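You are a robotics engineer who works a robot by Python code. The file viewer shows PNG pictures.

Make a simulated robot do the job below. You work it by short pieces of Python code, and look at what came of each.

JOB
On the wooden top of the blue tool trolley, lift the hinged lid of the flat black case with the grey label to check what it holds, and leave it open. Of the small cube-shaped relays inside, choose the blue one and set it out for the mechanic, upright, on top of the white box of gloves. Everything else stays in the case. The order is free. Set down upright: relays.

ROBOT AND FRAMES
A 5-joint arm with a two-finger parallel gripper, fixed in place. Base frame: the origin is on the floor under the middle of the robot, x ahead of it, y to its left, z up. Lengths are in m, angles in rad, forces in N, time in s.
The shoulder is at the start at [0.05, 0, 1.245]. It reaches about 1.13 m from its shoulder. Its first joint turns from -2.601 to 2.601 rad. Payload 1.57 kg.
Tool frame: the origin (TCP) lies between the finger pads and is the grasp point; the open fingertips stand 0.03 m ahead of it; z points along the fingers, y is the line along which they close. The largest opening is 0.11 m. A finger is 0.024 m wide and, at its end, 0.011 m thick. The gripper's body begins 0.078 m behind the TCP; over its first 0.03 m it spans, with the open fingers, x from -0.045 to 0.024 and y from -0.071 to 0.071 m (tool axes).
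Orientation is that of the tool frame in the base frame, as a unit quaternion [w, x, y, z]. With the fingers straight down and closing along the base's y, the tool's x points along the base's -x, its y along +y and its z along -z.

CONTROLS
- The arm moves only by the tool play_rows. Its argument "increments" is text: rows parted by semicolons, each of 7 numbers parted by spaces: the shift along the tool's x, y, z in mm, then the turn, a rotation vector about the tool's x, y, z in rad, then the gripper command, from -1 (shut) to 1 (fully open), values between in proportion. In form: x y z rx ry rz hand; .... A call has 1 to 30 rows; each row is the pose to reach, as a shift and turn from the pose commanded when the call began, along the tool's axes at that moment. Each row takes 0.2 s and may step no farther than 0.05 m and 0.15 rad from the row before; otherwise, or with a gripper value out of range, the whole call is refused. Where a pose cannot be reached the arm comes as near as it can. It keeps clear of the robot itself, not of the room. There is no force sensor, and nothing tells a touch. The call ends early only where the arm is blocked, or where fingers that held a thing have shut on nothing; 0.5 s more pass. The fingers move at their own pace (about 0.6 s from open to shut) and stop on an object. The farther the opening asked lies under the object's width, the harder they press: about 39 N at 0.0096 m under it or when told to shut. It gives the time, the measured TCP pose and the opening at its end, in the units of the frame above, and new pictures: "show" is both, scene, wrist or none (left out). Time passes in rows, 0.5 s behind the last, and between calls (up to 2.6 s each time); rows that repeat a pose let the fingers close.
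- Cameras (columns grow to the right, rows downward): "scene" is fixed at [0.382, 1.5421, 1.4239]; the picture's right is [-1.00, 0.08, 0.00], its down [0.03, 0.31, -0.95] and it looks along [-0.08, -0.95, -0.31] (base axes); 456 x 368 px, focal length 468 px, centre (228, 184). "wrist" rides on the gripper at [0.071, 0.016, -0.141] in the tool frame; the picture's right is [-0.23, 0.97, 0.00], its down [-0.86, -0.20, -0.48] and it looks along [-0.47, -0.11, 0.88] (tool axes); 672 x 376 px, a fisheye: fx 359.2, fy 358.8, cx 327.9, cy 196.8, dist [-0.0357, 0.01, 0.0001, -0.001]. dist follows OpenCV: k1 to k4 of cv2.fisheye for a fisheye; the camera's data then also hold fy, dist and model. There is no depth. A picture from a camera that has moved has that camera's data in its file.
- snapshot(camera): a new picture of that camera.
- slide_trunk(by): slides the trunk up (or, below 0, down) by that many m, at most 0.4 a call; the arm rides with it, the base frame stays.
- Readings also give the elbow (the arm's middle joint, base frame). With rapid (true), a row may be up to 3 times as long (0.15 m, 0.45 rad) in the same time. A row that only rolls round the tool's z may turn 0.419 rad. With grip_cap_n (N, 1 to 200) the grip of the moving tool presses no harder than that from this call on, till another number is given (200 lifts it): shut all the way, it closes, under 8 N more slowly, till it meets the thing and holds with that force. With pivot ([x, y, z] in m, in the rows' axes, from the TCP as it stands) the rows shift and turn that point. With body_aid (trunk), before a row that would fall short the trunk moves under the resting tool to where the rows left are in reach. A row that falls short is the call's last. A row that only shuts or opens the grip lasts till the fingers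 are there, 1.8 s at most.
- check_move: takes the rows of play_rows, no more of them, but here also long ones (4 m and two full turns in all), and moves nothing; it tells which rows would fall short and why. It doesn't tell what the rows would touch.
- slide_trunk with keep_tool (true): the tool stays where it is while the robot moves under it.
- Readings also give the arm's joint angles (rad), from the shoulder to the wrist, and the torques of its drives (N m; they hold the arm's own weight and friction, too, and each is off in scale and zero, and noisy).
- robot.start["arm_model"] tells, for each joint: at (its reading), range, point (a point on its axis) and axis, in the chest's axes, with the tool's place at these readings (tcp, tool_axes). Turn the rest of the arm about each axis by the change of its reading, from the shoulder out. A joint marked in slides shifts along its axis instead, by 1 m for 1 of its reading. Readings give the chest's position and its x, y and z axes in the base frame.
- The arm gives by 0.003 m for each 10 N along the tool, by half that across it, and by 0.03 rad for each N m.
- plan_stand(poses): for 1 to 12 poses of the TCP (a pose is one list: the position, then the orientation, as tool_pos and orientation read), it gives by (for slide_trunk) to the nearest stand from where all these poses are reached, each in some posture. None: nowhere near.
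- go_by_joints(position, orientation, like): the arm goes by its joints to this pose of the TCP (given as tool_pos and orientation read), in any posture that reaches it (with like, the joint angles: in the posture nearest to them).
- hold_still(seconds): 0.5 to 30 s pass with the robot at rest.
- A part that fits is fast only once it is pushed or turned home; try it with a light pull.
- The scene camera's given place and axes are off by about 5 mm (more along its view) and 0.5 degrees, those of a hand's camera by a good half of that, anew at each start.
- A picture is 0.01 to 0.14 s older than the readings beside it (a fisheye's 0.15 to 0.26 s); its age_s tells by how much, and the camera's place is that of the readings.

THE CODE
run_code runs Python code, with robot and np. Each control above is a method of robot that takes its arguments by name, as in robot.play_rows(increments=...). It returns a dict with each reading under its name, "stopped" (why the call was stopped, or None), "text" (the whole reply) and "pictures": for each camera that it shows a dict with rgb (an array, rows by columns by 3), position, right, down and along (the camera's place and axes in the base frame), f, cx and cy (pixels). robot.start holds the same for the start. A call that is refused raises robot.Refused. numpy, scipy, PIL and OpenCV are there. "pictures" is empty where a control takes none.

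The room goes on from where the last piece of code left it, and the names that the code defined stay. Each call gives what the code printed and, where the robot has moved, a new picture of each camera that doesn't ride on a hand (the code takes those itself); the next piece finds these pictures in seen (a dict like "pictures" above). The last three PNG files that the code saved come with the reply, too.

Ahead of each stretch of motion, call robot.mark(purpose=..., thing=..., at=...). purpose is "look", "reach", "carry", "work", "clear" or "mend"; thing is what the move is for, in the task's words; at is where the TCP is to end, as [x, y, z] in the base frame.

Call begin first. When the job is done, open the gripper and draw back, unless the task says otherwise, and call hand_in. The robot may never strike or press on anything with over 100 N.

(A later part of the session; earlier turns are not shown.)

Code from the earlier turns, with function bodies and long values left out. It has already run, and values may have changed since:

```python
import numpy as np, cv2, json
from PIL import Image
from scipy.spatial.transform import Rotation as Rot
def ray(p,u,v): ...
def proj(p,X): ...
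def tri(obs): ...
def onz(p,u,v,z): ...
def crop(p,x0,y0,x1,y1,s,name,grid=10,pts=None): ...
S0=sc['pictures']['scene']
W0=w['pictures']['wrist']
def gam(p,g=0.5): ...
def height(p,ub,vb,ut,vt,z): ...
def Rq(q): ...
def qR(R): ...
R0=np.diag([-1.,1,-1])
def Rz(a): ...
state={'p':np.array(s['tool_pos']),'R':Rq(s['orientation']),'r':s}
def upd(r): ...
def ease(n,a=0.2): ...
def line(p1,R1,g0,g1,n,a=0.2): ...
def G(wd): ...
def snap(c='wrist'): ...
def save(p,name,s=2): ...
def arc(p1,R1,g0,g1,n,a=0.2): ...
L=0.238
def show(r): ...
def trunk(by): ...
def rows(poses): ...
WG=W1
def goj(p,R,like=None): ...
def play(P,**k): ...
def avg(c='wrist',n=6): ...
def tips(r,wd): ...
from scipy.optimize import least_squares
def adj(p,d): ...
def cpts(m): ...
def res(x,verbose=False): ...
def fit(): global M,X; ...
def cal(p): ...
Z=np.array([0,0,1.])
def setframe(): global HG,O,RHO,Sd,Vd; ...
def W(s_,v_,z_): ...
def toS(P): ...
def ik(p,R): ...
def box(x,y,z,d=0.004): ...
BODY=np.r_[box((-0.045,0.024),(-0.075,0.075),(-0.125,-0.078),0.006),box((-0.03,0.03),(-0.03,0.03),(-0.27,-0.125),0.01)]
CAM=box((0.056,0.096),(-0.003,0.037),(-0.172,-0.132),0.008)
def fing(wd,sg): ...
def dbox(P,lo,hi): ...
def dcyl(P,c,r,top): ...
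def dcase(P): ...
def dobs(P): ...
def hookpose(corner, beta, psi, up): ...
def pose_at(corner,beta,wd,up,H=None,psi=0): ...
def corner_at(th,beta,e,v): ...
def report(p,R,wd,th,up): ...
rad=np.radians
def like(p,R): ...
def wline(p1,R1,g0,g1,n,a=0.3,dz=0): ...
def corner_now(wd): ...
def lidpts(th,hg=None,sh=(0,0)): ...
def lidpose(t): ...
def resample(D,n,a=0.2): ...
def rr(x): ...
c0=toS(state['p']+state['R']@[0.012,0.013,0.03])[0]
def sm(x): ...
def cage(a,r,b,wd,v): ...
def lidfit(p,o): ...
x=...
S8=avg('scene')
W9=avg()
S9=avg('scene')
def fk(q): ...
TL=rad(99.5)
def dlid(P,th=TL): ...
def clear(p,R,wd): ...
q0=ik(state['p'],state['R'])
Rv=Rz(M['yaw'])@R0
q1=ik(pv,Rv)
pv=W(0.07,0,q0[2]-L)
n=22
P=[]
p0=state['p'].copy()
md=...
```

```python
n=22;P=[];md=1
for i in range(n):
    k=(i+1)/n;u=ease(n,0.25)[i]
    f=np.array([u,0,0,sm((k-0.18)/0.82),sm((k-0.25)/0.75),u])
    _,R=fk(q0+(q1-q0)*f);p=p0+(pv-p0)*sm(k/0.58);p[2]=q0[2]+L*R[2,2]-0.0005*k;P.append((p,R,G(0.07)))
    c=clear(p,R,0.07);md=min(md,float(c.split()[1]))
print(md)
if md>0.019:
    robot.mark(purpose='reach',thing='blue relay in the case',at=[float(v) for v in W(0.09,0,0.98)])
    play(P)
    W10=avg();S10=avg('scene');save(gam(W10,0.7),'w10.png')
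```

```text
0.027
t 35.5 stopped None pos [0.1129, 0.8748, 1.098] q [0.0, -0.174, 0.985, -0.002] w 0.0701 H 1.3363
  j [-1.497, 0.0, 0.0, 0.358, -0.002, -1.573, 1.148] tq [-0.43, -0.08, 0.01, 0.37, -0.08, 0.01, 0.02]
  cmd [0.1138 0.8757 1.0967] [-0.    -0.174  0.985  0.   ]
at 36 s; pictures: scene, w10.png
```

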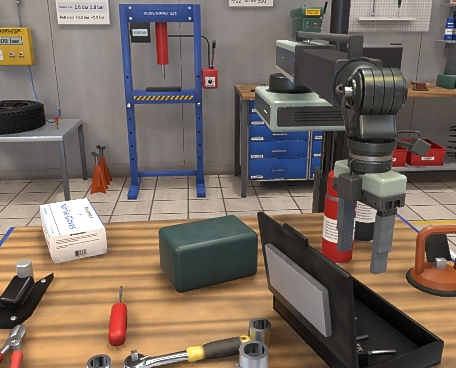

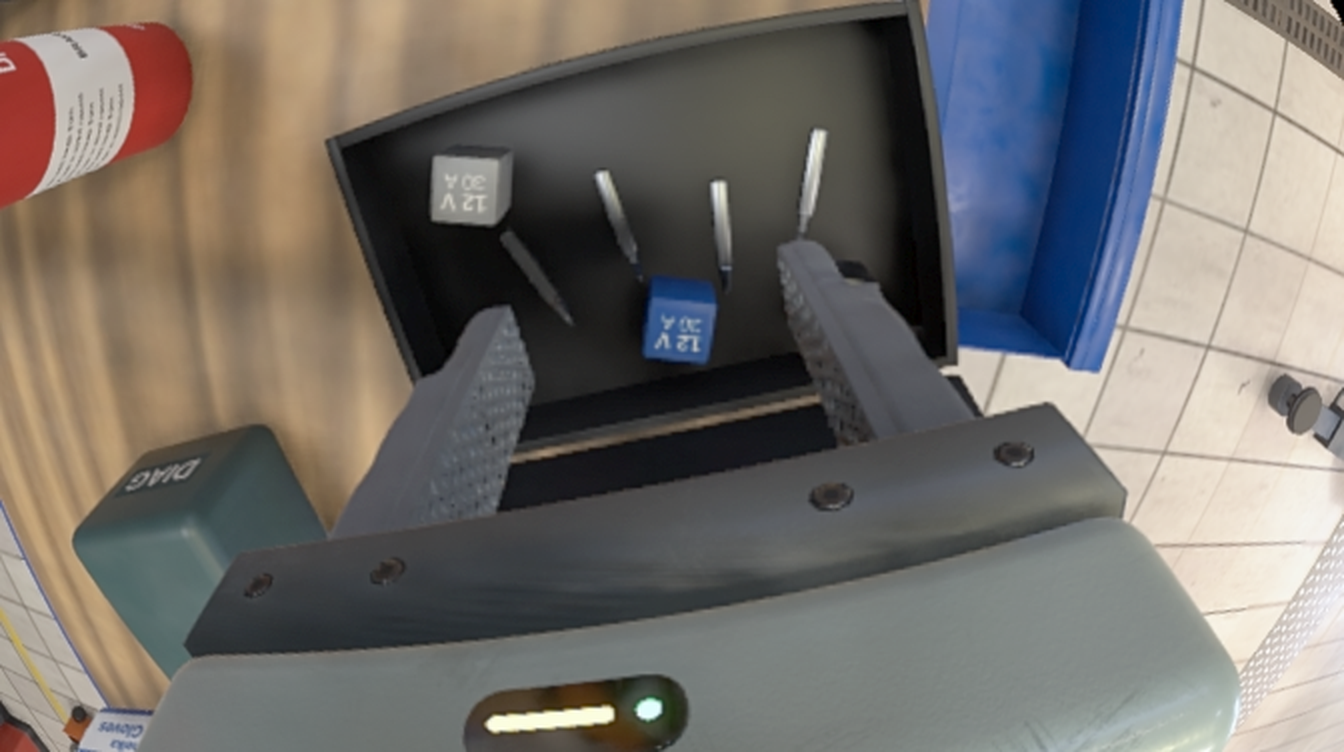

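```python
crop(gam(W10,0.65),300,120,385,205,12,'a.png',grid=5)
crop(gam(W10,0.45),155,0,490,240,4,'b.png',grid=20)
```

```text
at 36 s; pictures: a.png, b.png
```

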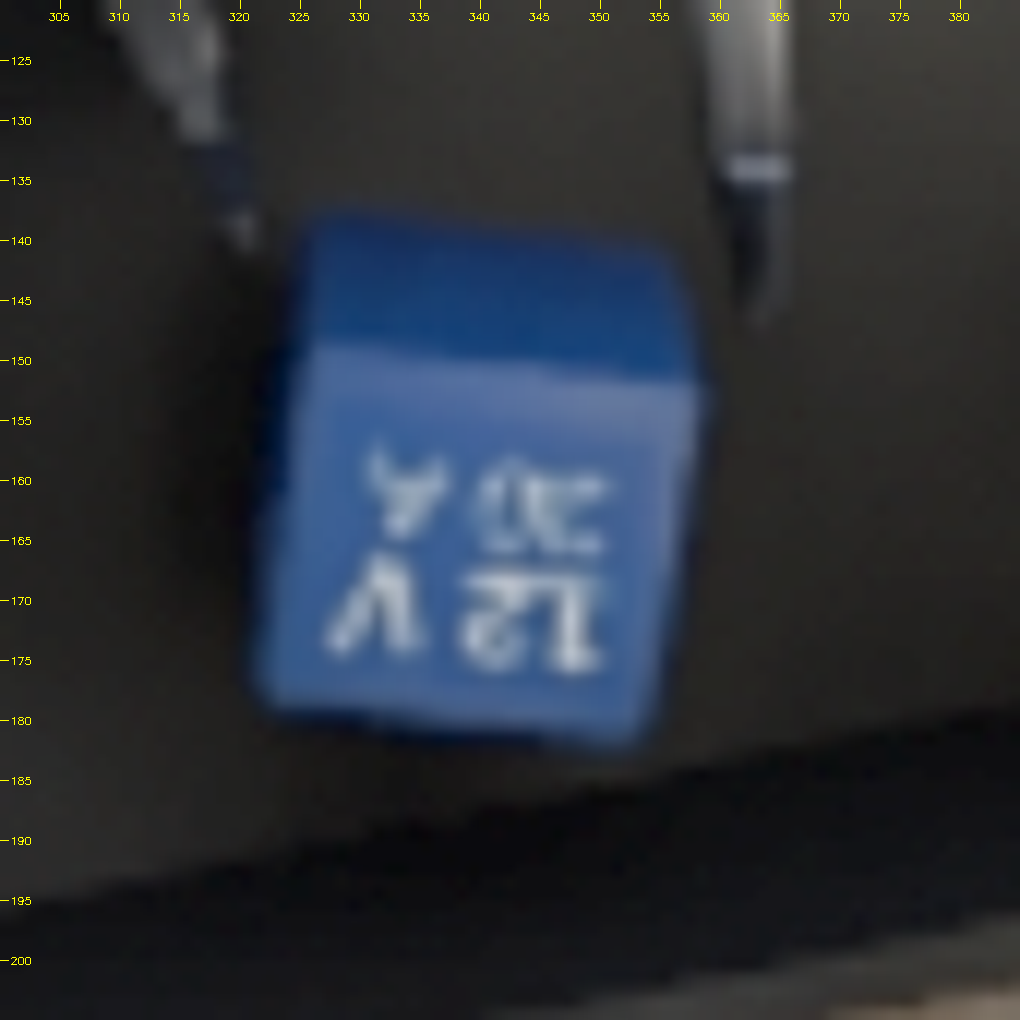

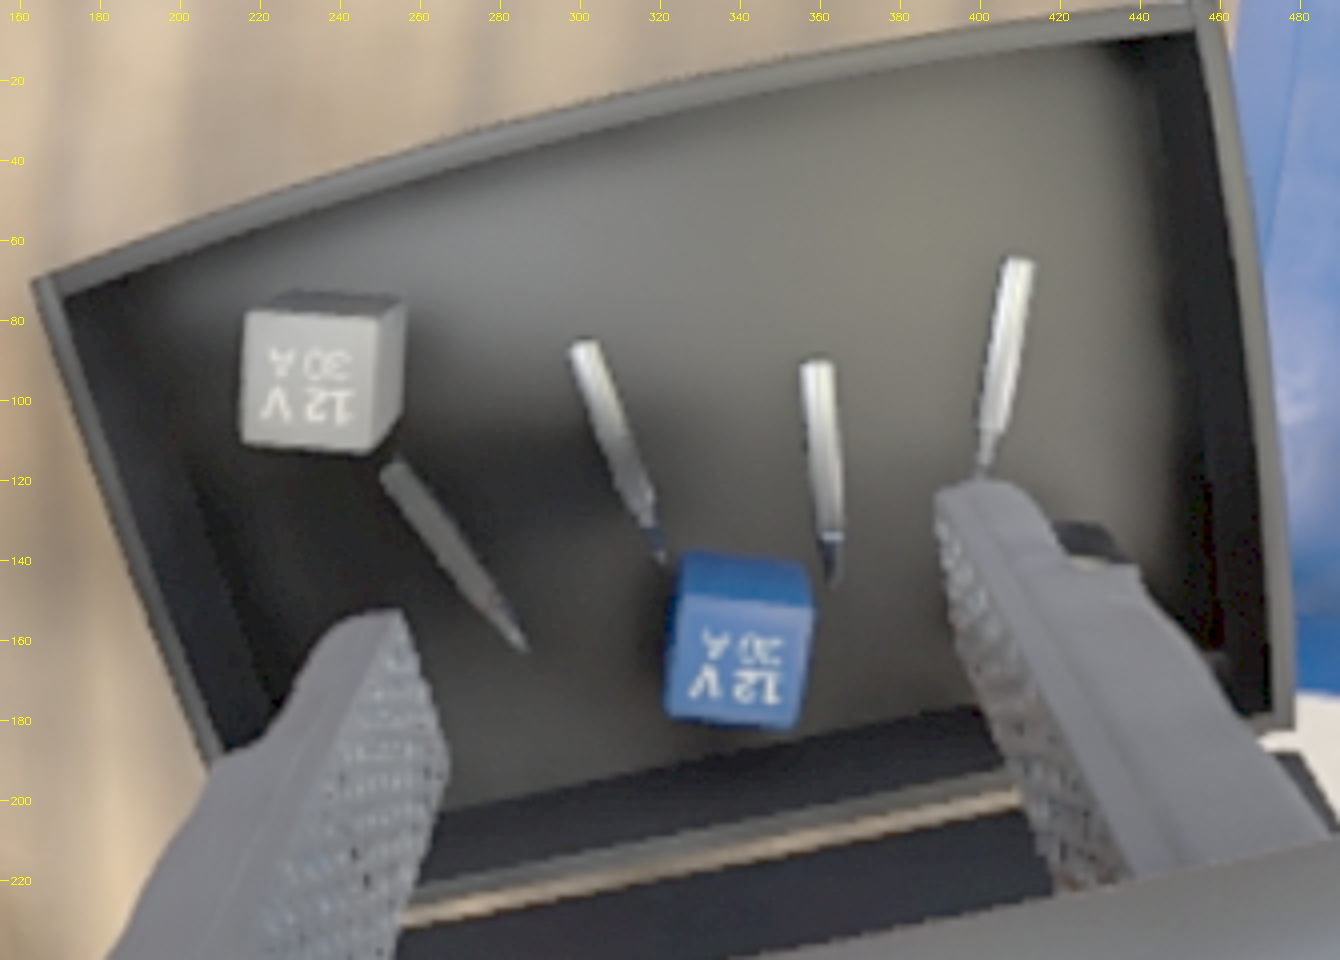

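```python
c=cal(W10)
print('rim',toS([onz(c,u,v,0.974) for u,v in[(162.7,70),(171,74.5),(453.5,8),(473,179),(479,183),(330,208)]]))
for zf in (0.932,0.936,0.94): print('floor back edge',zf,toS([onz(c,300,196,zf),onz(c,385,178.5,zf)])[:,0])
zf=0.936
def cube(x,zf=zf):
    R=Rz(x[2]);return {(a,b,t):np.array([x[0],x[1],zf+t*x[4]])+R@[a*x[3]/2,b*x[3]/2,0] for a in(-1,1) for b in(-1,1) for t in(0,1)}
o10={(-1,-1,1):(324.7,148.2),(-1,1,1):(358.8,152),(1,1,1):(353.8,182.5),(1,-1,1):(321,178.8),(-1,-1,0):(325.5,137),(-1,1,0):(356,140.7)}
so=least_squares(lambda x:np.concatenate([proj(c,cube(x)[k])[0]-uv for k,uv in o10.items()]),[0.15,0.9,0,0.028,0.028]);rx=so.x;print(rx,np.degrees(rx[2]),so.fun.round(1),toS([rx[0],rx[1],0]))
og={(-1,-1,1):(216.3,77.5),(-1,1,1):(249.5,78),(1,1,1):(247.7,113.5),(1,-1,1):(215,111),(-1,-1,0):(225.5,72.5),(-1,1,0):(257,73.5),(1,1,0):(255,105)}
so=least_squares(lambda x:np.concatenate([proj(c,cube(x)[k])[0]-uv for k,uv in og.items()]),[0.1,0.8,0,0.028,0.028]);print(so.x,so.fun.round(1))
for tilt in (0,5,10,15):
    R=Rz(rx[2])@R0@Rot.from_rotvec([0,-rad(tilt),0]).as_matrix()
    p=np.array([rx[0],rx[1],zf+0.017])-R[:,2]*0.019
    A=np.r_[fing(0.05,1),fing(0.05,-1)]@R.T+p
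    print(tilt,R[:,2],p,ik(p,R),clear(p,R,0.05),'finger smax',toS(A)[:,0].max().round(3),'zmin',A[:,2].min().round(4))
```

```text
rim [[-0.0005 -0.1176  0.974 ]
 [ 0.0056 -0.1117  0.974 ]
 [ 0.0066  0.1117  0.974 ]
 [ 0.1533  0.112   0.974 ]
 [ 0.1586  0.1177  0.974 ]
 [ 0.1529 -0.0169  0.974 ]]
floor back edge 0.932 [0.1571 0.1572]
floor back edge 0.936 [0.1551 0.1551]
floor back edge 0.94 [0.153 0.153]
[0.1611 0.892  0.0004 0.0283 0.0282] 0.02412108341889895 [ 0.1  0.1 -0.1  0.2 -0.1 -0.2  0.1  0.  -0.3 -0.   0.3 -0.1] [[ 0.12   -0.0009  0.    ]]
[0.1091 0.7985 0.0057 0.0284 0.0279] [-0.5  0.   0.4  1.2  0.6 -0.3  0.1 -0.  -0.3 -0.6 -0.3  0.  -0.1 -0.3]
0 [ 0.  0. -1.] [0.1611 0.892  0.972 ] [82.8987  0.8989  1.21    0.     -1.5708  1.4464] lid -0.011 cans 0.191 suct 0.191 finger smax 0.148 zmin 0.942
5 [ 0.0872  0.     -0.9962] [0.1595 0.892  0.9719] [84.3195  0.8964  1.209  -0.0868 -1.5621  1.4716] lid -0.008 cans 0.187 suct 0.179 finger smax 0.146 zmin 0.941
10 [ 0.1736  0.0001 -0.9848] [0.1578 0.892  0.9717] [85.7364  0.8945  1.2061 -0.1741 -1.5578  1.4971] lid 0.000 cans 0.184 suct 0.168 finger smax 0.145 zmin 0.9401
15 [ 0.2588  0.0001 -0.9659] [0.1562 0.892  0.9714] [87.1369  0.8931  1.2012 -0.2615 -1.5578  1.5221] lid 0.009 cans 0.181 suct 0.157 finger smax 0.146 zmin 0.9393
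at 36 s; pictures: none, as the robot has not moved
```

```python
zf=0.939
so=least_squares(lambda x:np.concatenate([proj(c,cube(x,zf)[k])[0]-uv for k,uv in o10.items()]),[0.15,0.9,0,0.028,0.028]);rx=so.x;print(rx)
Rg=R0@Rot.from_rotvec([0,-rad(18),0]).as_matrix()
pg=np.array([rx[0],rx[1],0.9595])-Rg[:,2]*0.0225
A=np.r_[fing(0.05,1),fing(0.05,-1)]@Rg.T+pg
print(pg,ik(pg,Rg),clear(pg,Rg,0.05),toS(A)[:,0].max(),A[:,2].min())
Hc=ik(state['p'],state['R'])[2];pa=pg.copy();pa[2]+=Hc-ik(pg,Rg)[2]
P=wline(pa,Rg,G(0.07),G(0.05),8,0.4)
print([clear(p,R,0.07) for p,R,g in P[1::2]])
robot.mark(purpose='reach',thing='blue relay in the case',at=[float(v) for v in pg])
play(P)
W11=avg();save(gam(W11,0.7),'w11.png')
pp=proj(cal(W11),np.array(list(cube(rx,zf).values())));print(dict(zip(cube(rx).keys(),pp.round(1))))
u0,v0=pp.mean(0).astype(int);crop(gam(W11,0.65),u0-42,v0-42,u0+43,v0+43,12,'a.png',grid=5,pts=pp)
```

```text
[0.1599 0.8918 0.0004 0.028  0.0279]
[0.153  0.8918 0.9809] [88.1092  0.8923  1.2073 -0.314  -1.5606  1.5394] lid 0.018 cans 0.180 suct 0.152 0.1440497024842007 0.948658872195287
['lid 0.074 cans 0.174 suct 0.202', 'lid 0.057 cans 0.181 suct 0.215', 'lid 0.035 cans 0.186 suct 0.217', 'lid 0.028 cans 0.188 suct 0.218']
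t 37.6 stopped None pos [0.1517, 0.8903, 1.1085] q [0.155, 0.0, 0.988, 0.001] w 0.0493 H 1.3363
  j [-1.538, 0.0, 0.0, 0.37, -0.312, -1.559, 1.538] tq [-0.62, -0.08, 0.02, -0.21, -0.41, 0.05, -0.04]
  cmd [0.153  0.8918 1.1084] [0.156 0.    0.988 0.   ]
{(-1, -1, 0): array([294.9,  38.5]), (-1, -1, 1): array([294.6,  51. ]), (-1, 1, 0): array([327.9,  30.7]), (-1, 1, 1): array([330.4,  42.5]), (1, -1, 0): array([303.4,  66.7]), (1, -1, 1): array([303.8,  81.3]), (1, 1, 0): array([334.9,  59.4]), (1, 1, 1): array([338. ,  73.4])}
at 38 s; pictures: scene, w11.png, a.png
```

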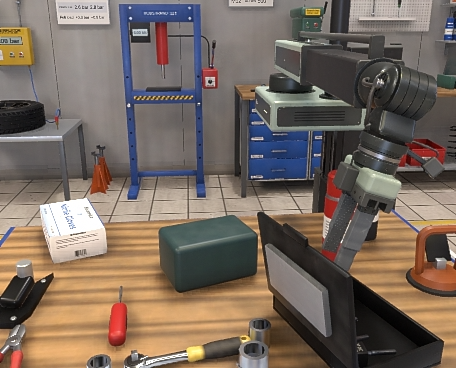

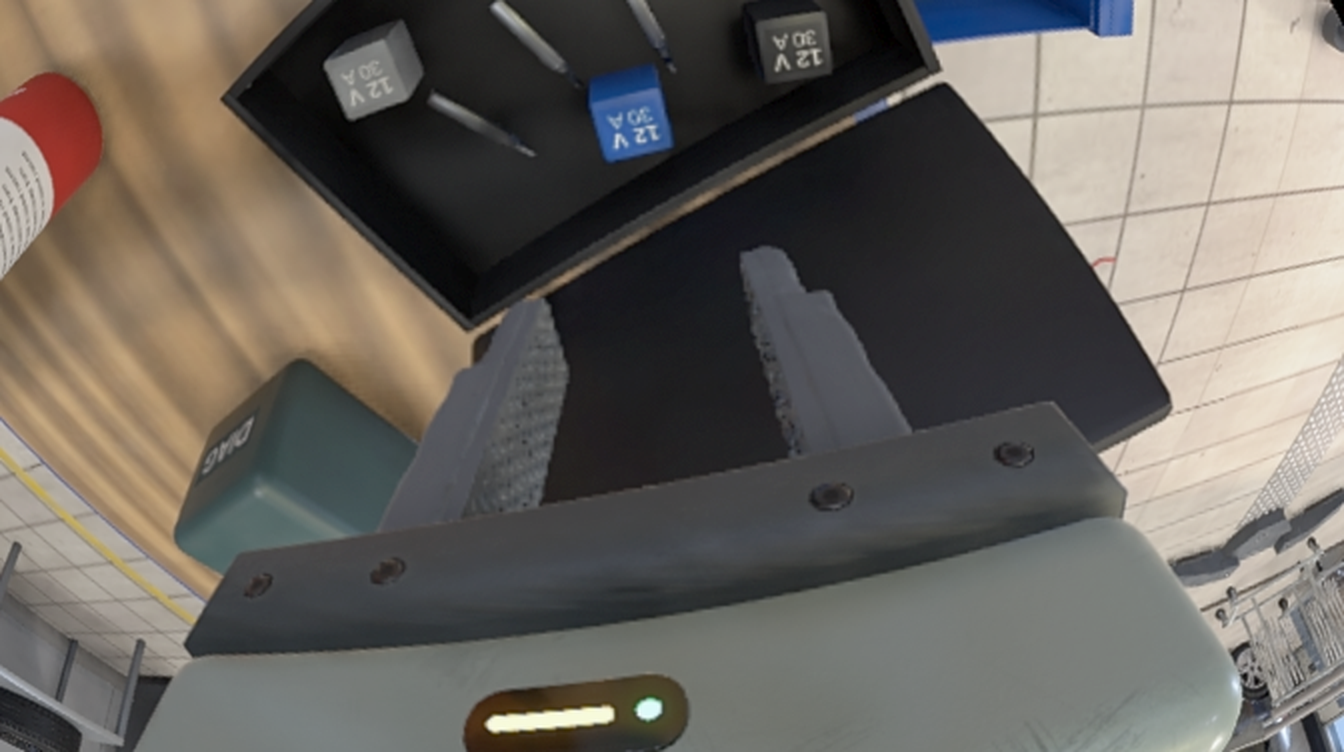

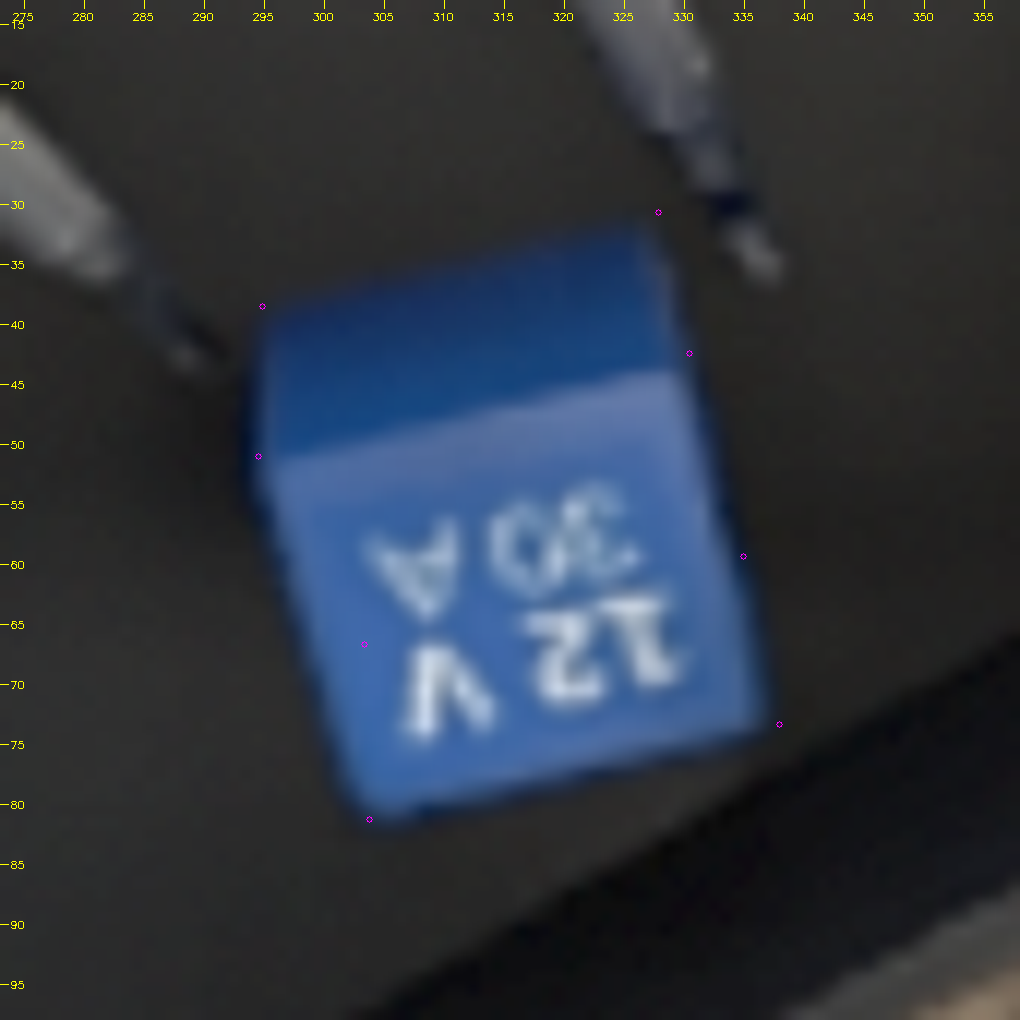

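```python
trunk(pg[2]-state['p'][2]-0.0005)
W12=avg();S12=avg('scene');save(gam(W12,0.7),'w12.png')
pp=proj(cal(W12),np.array(list(cube(rx,zf).values())))
crop(gam(W12,0.65),240,80,420,230,6,'a.png',pts=pp)
```

```text
t 39.4 stopped None pos [0.1527, 0.8903, 0.9799] q [0.155, -0.001, 0.988, 0.001] w 0.0493 H 1.2056
  j [-1.538, 0.0, 0.0, 0.372, -0.312, -1.559, 1.538] tq [-0.56, -0.07, 0.01, 0.27, -0.5, -0.04, 0.04]
  cmd [0.153  0.8918 0.9804] [0.156 0.    0.988 0.   ]
at 39 s; pictures: scene, w12.png, a.png
```

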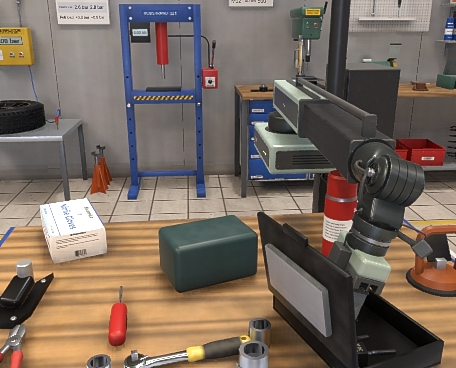

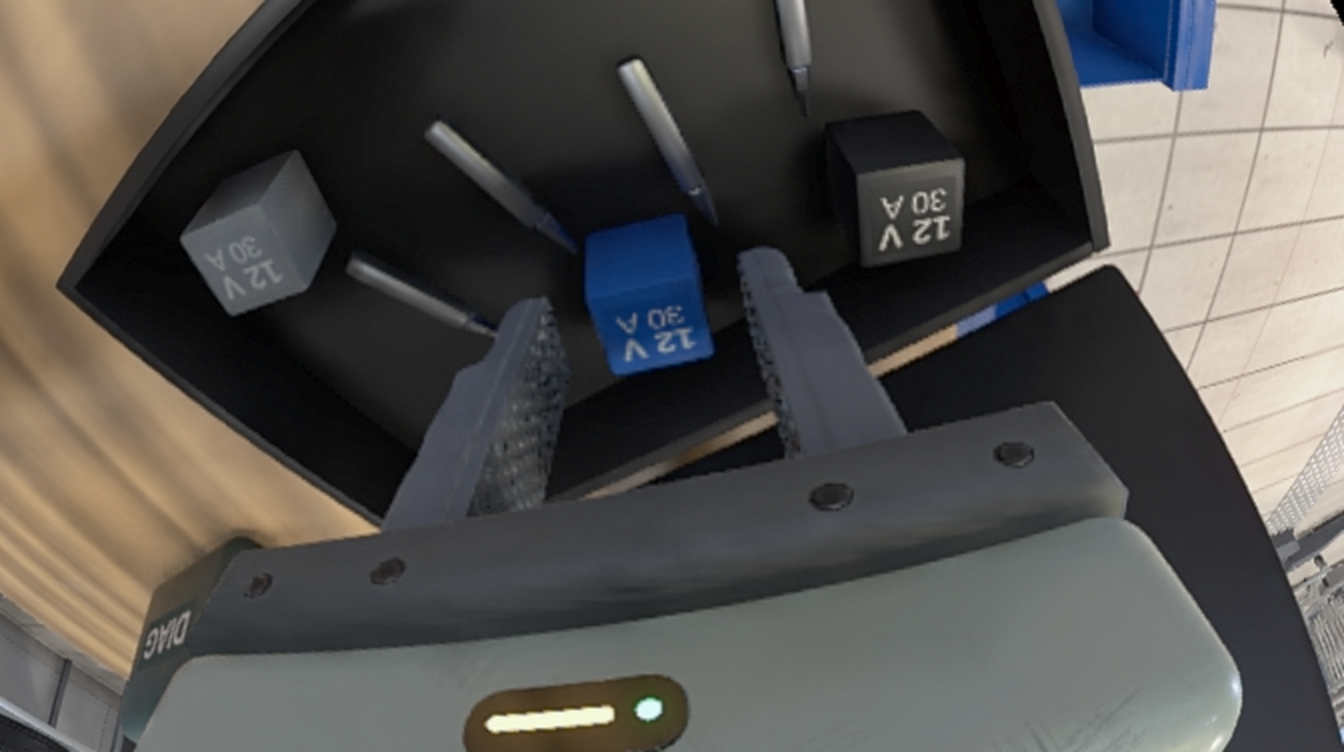

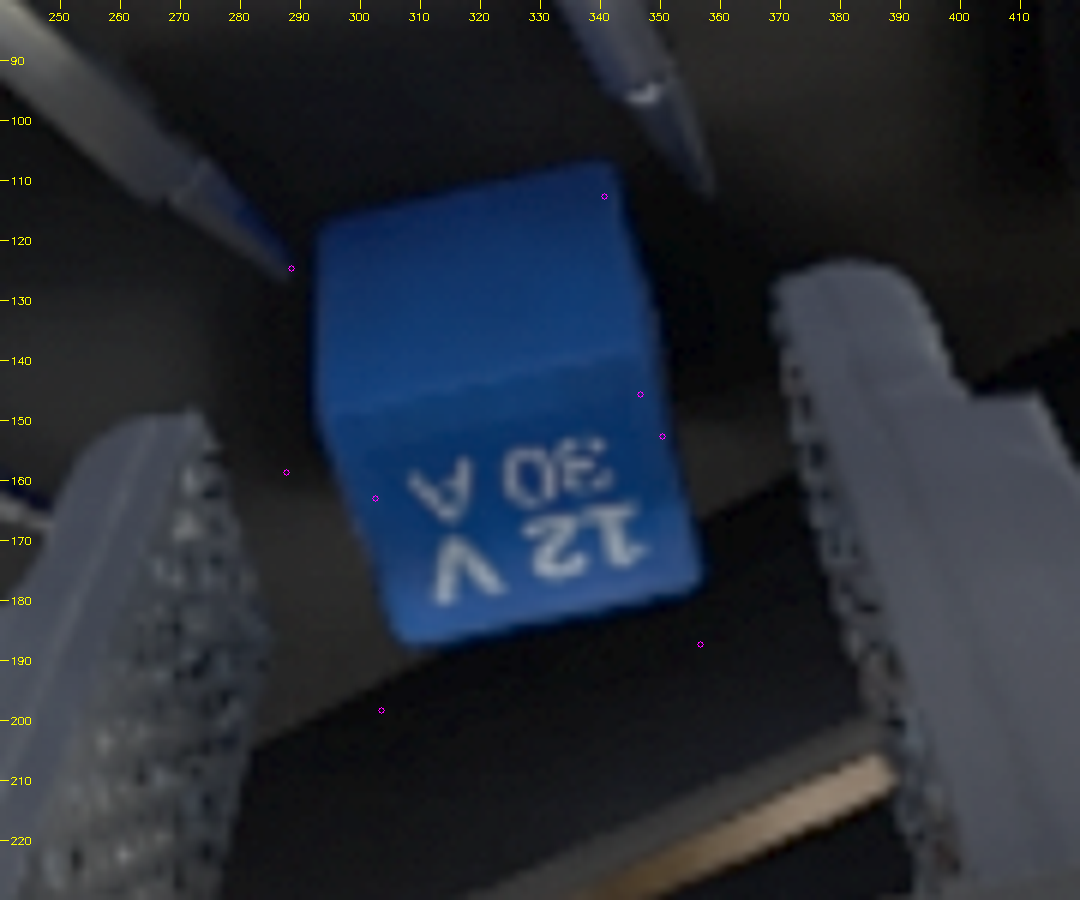

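```python
W12b=avg();print(W12b['position'],W12['position'],W12b['age_s'],np.abs(W12b['rgb'].astype(int)-W12['rgb']).max())
pp=proj(cal(W12b),np.array(list(cube(rx,zf).values())))
crop(gam(W12b,0.65),240,80,420,230,6,'a.png',pts=pp)
o11={(-1,-1,1):(294.5,51.5),(-1,1,1):(330,43),(1,1,1):(337.5,73.8),(1,-1,1):(302.8,82.3),(-1,-1,0):(294.5,39.3),(-1,1,0):(327.7,31.3)}
o12={(-1,-1,1):(292.5,150.3),(-1,1,1):(349,137.5),(1,1,1):(357.8,178),(1,-1,1):(306,188.8),(-1,-1,0):(292.7,117.5),(-1,1,0):(343,106)}
for obs in ([(W10,o10),(W11,o11)],[(W10,o10),(W11,o11),(W12,o12)]):
    so=least_squares(lambda x:np.concatenate([proj(cal(p),cube(x,x[5])[k])[0]-uv for p,o in obs for k,uv in o.items()]),[0.15,0.9,0,0.028,0.028,0.939]);print(so.x,so.fun.round(1))
```

```text
[0.0436 0.9083 1.093 ] [0.0436 0.9083 1.093 ] 0.184 9
[ 0.1587  0.8915 -0.0019  0.0277  0.0273  0.9428] [ 0.1  0.2 -0.   0.4 -0.2  0.1 -0.   0.2 -0.3  0.2  0.4  0.2 -0.5 -0.1
 -0.  -0.1 -0.   0.1  0.4 -0.6 -0.1 -0.3 -0.2 -0.2]
[ 0.1659  0.8922 -0.0051  0.0292  0.0294  0.9246] [-0.5  0.4 -0.9  0.6 -1.1  0.1 -0.7  0.1 -0.9  0.2 -0.5  0.3  1.9 -0.8
  2.  -0.5  1.7 -0.6  2.4 -1.5  2.1 -1.1  1.6 -0.7 -1.5 -0.3 -0.9  0.1
 -0.5  0.8 -0.2  0.5 -1.1  0.2 -0.9  0.4]
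at 39 s; pictures: a.png
```

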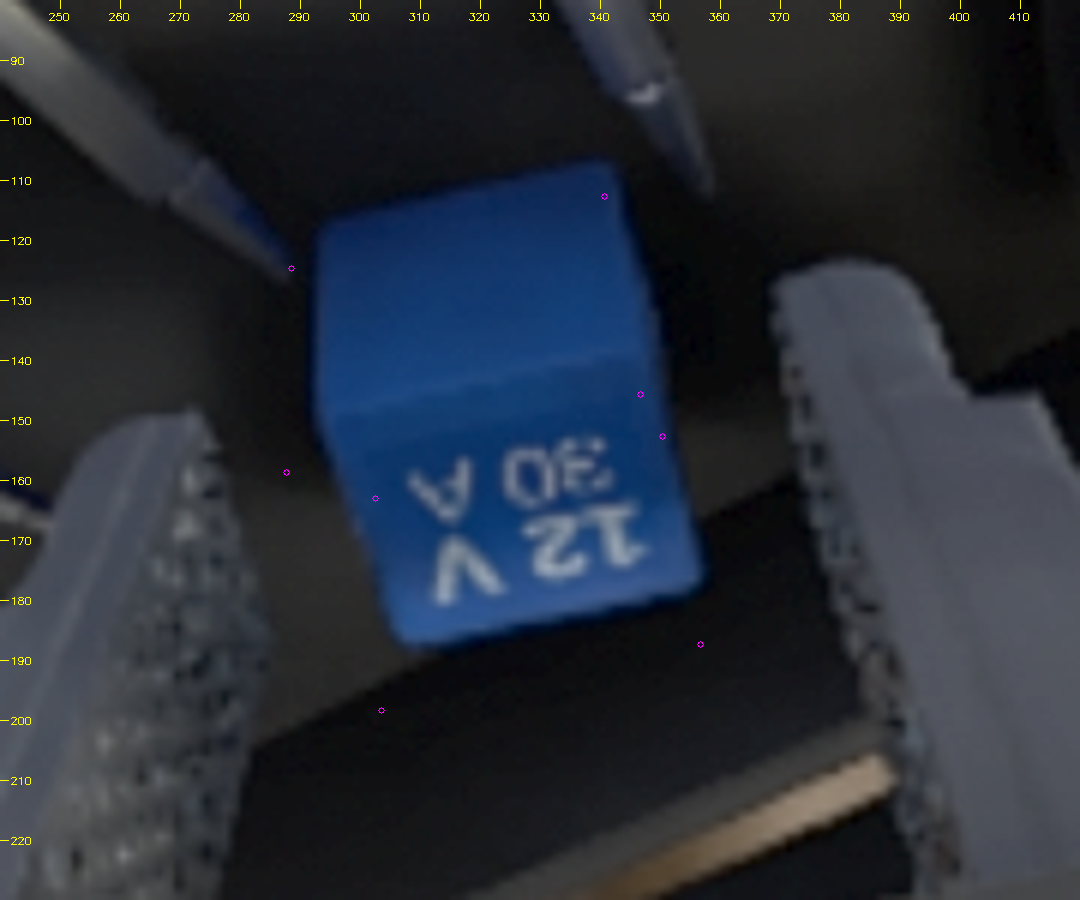

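```python
show(robot.hold_still(seconds=0.5))
W13=avg();print(W13['position'],np.abs(W13['rgb'].astype(int)-W12['rgb']).max())
pp=proj(cal(W13),np.array(list(cube(rx,zf).values())))
crop(gam(W13,0.65),240,80,420,230,6,'a.png',pts=pp)
```

```text
t 39.9 stopped None pos [0.1524, 0.8914, 0.9827] q [0.155, -0.001, 0.988, 0.001] w 0.0493 H 1.2077
  j [-1.538, 0.0, 0.0, 0.372, -0.312, -1.559, 1.538] tq [0.06, -0.07, 0.03, 0.22, -0.4, 0.04, 0.0]
  cmd [0.153  0.8918 0.9804] [0.156 0.    0.988 0.   ]
[0.0431 0.9087 1.0944] 194
at 40 s; pictures: scene, a.png
```

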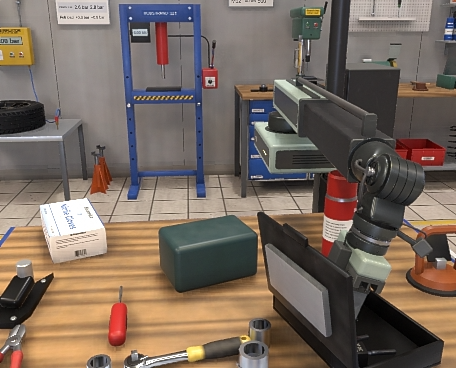

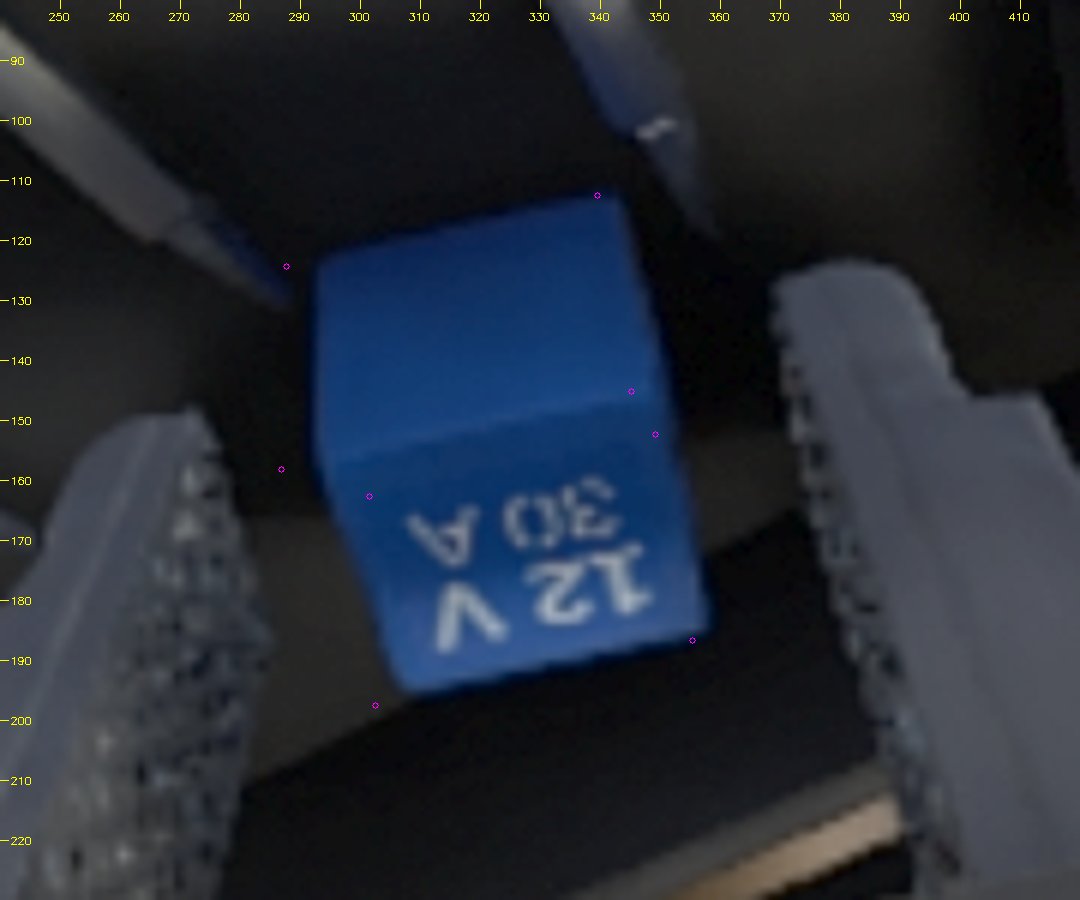

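```python
r=play([(state['p'],state['R'],-1)],grip_cap_n=20)
Hg=r['chest position'][2];Pg=np.array(r['tool_pos'])
W14=avg();crop(gam(W14,0.65),240,80,420,230,6,'a.png')
if 0.023<r['grip_width']<0.031:
    robot.mark(purpose='carry',thing='blue relay to the top of the white box of gloves',at=[0.672,0.465,1.04])
    trunk(0.23)
    W15=avg();save(gam(W15,0.7),'w15.png')
S0c=cal(S0)
print(tri([(S0c,50,236.5),(cal(WG),1254/2,130/2)]),tri([(S0c,87,198),(cal(WG),755/2,75/2)]),tri([(S0c,40,205),(cal(W0),1225/2,155/2)]))
print(np.mean([onz(S0c,u,v,0.997) for u,v in [(40,205),(87,198),(104.5,227),(50,236.5)]],0))
```

```text
t 41.5 stopped None pos [0.1524, 0.8914, 0.9826] q [0.155, -0.001, 0.988, 0.001] w 0.0273 H 1.2077
  j [-1.538, 0.0, 0.0, 0.372, -0.312, -1.559, 1.538] tq [-0.15, -0.06, 0.03, 0.53, -0.42, 0.05, 0.01]
  cmd [0.153  0.8918 0.9804] [0.156 0.    0.988 0.   ]
t 44.5 stopped None pos [0.153, 0.8914, 1.2127] q [0.155, -0.001, 0.988, 0.001] w 0.0273 H 1.4391
  j [-1.536, 0.0, 0.0, 0.372, -0.311, -1.559, 1.538] tq [-0.5, -0.08, 0.03, -0.14, -0.46, 0.07, 0.03]
  cmd [0.153  0.8918 1.2104] [0.156 0.    0.988 0.   ]
(array([0.6891, 0.5799, 0.998 ]), [0.0024, 0.0024]) (array([0.6562, 0.3457, 0.9987]), [0.0016, 0.0016]) (array([0.7628, 0.3865, 0.9985]), [0.0003, 0.0003])
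[0.6713 0.4603 0.997 ]
at 44 s; pictures: scene, a.png, w15.png
```

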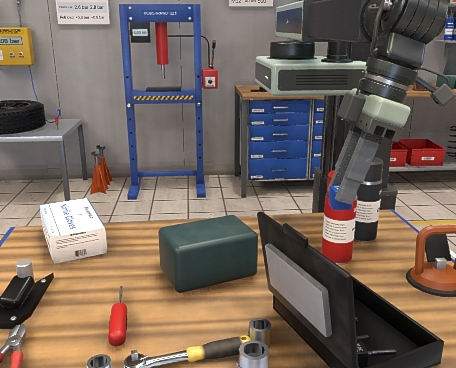

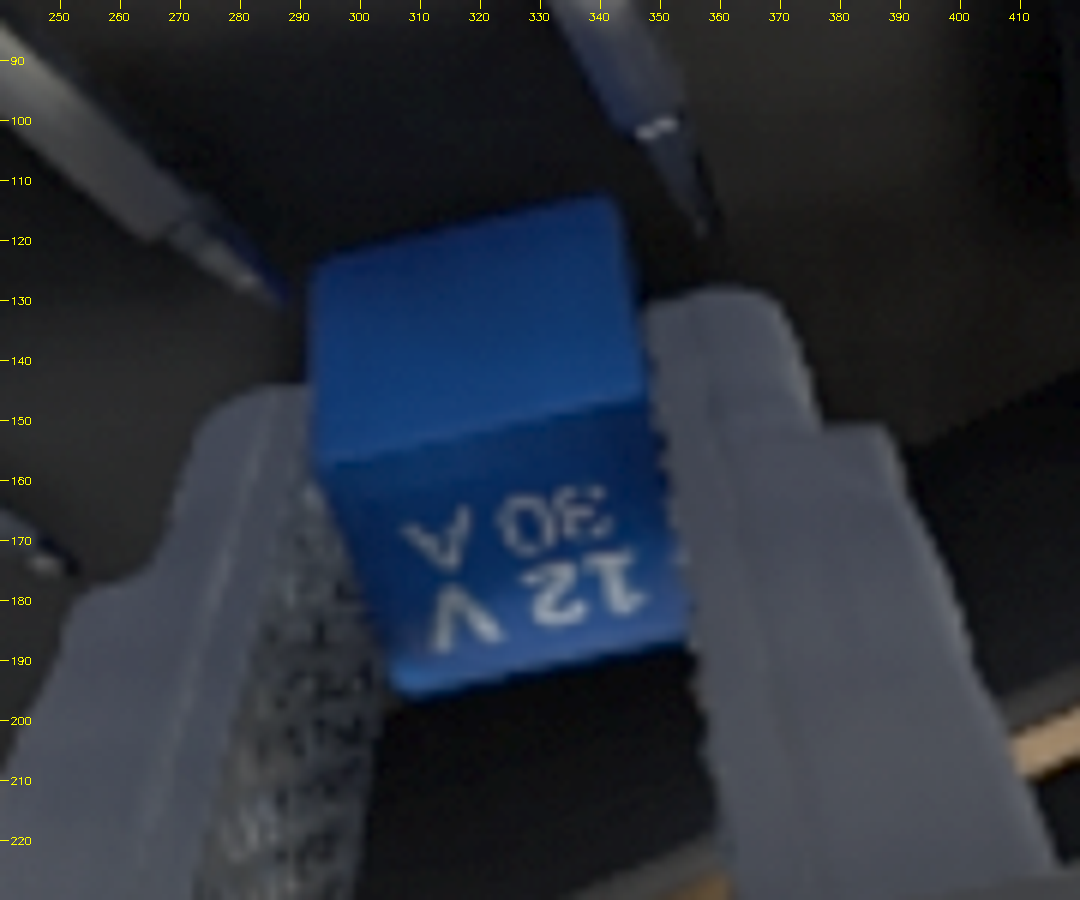

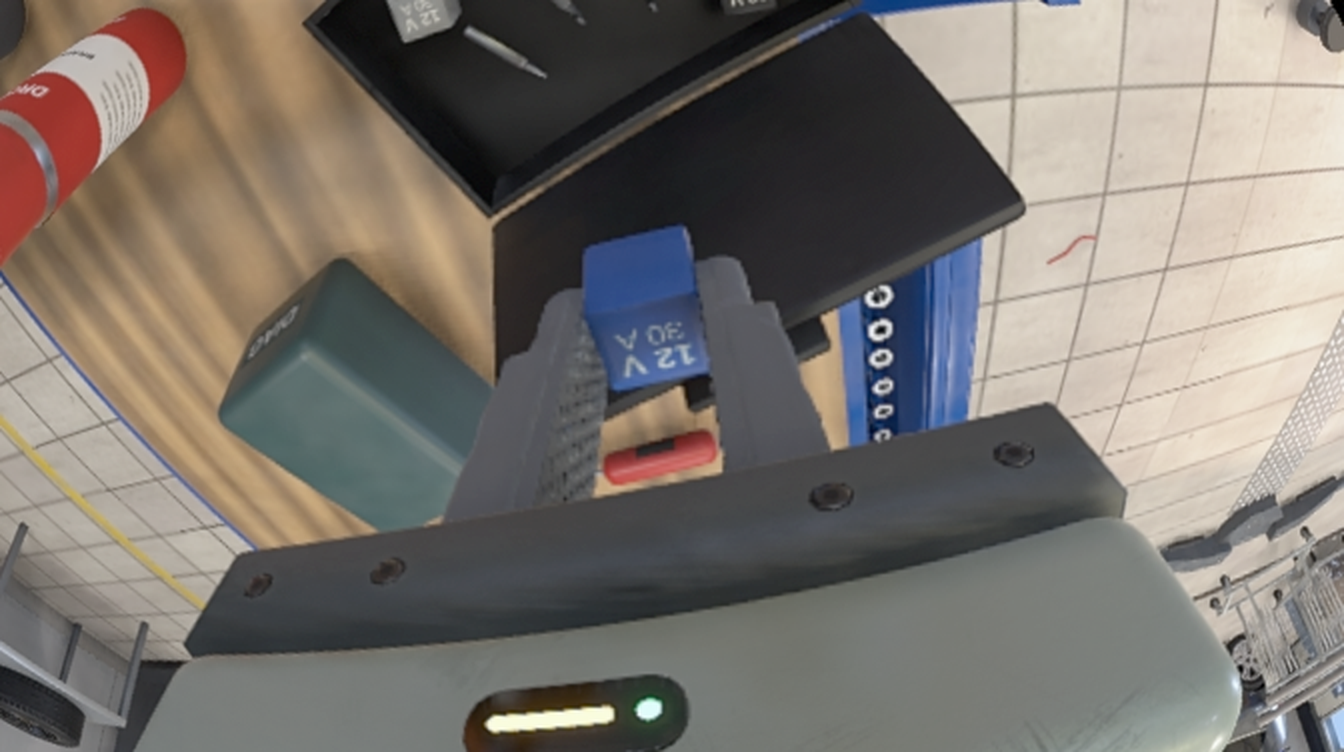

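```python
q=ik(state['p'],state['R']);q[2]=1.4378
off=Rg.T@(np.array([rx[0],rx[1],zf])-Pg)
def f(x):
    qq=q.copy();qq[:2]=x;p,R=fk(qq);return (p+R@off)[:2]-[0.671,0.463]
q[:2]=least_squares(f,[40,0.77]).x;p,R=fk(q);print(q,p,off)
robot.mark(purpose='carry',thing='blue relay to the top of the white box of gloves',at=[float(p[0]),float(p[1]),1.042])
goj(p,R,like=like(p,R))
W16=avg();S16=avg('scene');save(W16,'w16.png')
```

```text
[42.7116  0.7673  1.4378 -0.314  -1.5606  1.5394] [0.6654 0.4681 1.2114] [0.0063 0.0004 0.0438]
t: 46.9
tool_pos: [0.665, 0.4683, 1.2119]
orientation: [0.144, 0.38, 0.911, -0.061]
grip_width: 0.0273
joint angles: [-0.747, 0.0, 0.0, 0.248, -0.316, -1.562, 1.539]
joint torques: [-0.49, -0.06, 0.01, 0.28, -0.54, -0.05, 0.04]
elbow: [0.5426, 0.4524, 1.4386]
trunk travel left (down, up): [-0.933, 0.037]
chest position: [-0.0004, -0.0005, 1.4386]
chest axes: [[1.0, 0.0, 0.0], [0.0, 1.0, -0.0001], [0.0, 0.0001, 1.0]]
at 47 s; pictures: scene, w16.png
```

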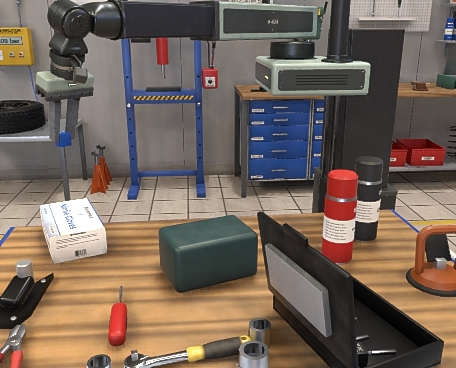

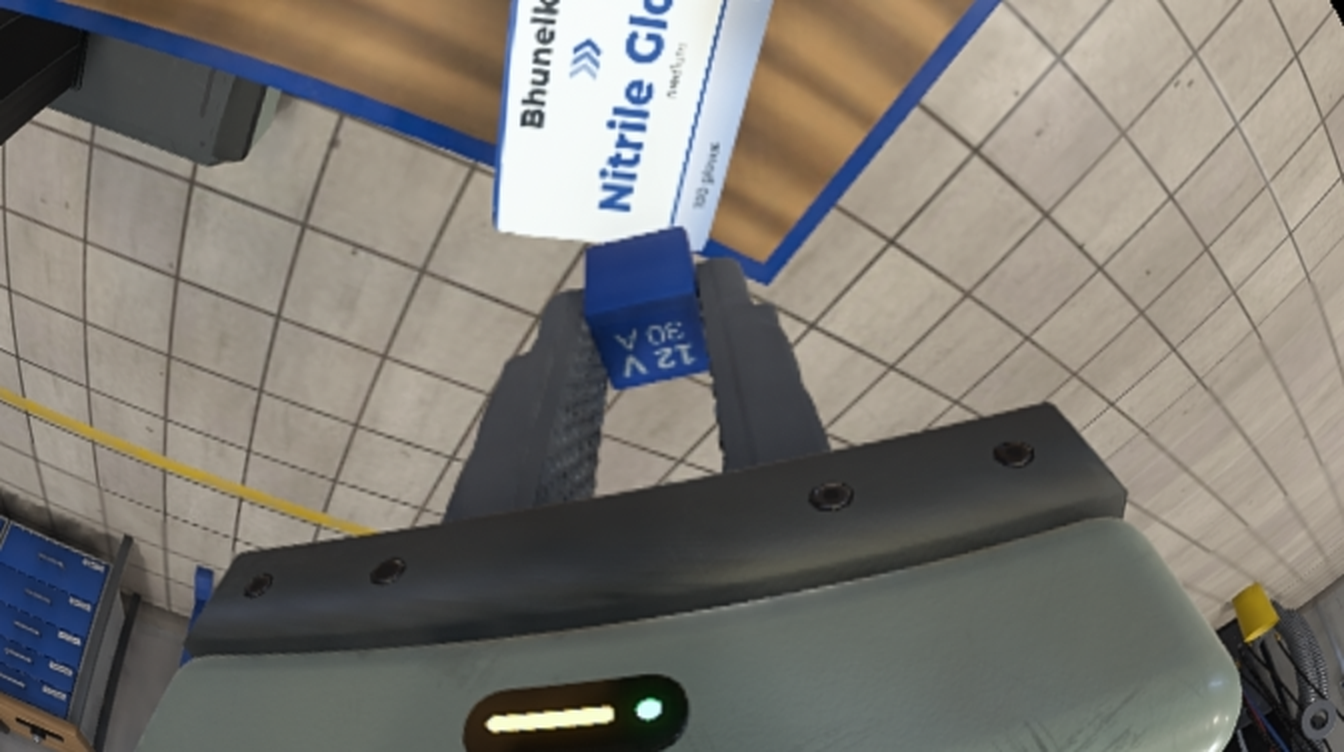

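```python
from scipy.ndimage import map_coordinates,gaussian_filter
def ortho(p,z,xs,ys):
    Xg,Yg=np.meshgrid(xs,ys);uv=proj(cal(p),np.c_[Xg.ravel(),Yg.ravel(),np.full(Xg.size,z)])-0.5
    return np.stack([map_coordinates(p['rgb'][...,i].astype(float),[uv[:,1],uv[:,0]],order=1,cval=0).reshape(Xg.shape) for i in range(3)],-1)
trunk(1.280-1.4384)
show(robot.hold_still(seconds=0.5))
W17=avg();S17=avg('scene');save(W17,'w17.png')
xs=np.arange(0.57,0.78,0.0005);ys=np.arange(0.60,0.33,-0.0005)
Image.fromarray(np.hstack([ortho(p,0.9985,xs,ys) for p in(WG,W16,W17)]).astype(np.uint8)).save('a.png')
crop(S17,25,165,125,265,10,'b.png')
```

```text
t 49.3 stopped None pos [0.6659, 0.467, 1.0533] q [0.144, 0.38, 0.911, -0.061] w 0.0273 H 1.2796
  j [-0.747, 0.0, 0.0, 0.248, -0.316, -1.562, 1.539] tq [0.22, -0.07, 0.02, 0.45, -0.48, 0.05, -0.02]
  cmd [0.6654 0.4681 1.053 ] [ 0.144  0.381  0.911 -0.06 ]
t 49.8 stopped None pos [0.666, 0.467, 1.0532] q [0.144, 0.38, 0.911, -0.061] w 0.0273 H 1.2796
  j [-0.747, 0.0, 0.0, 0.248, -0.316, -1.562, 1.539] tq [-0.19, -0.06, 0.01, 0.03, -0.45, 0.03, 0.0]
  cmd [0.6654 0.4681 1.053 ] [ 0.144  0.381  0.911 -0.06 ]
at 50 s; pictures: scene, w17.png, a.png, b.png
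```

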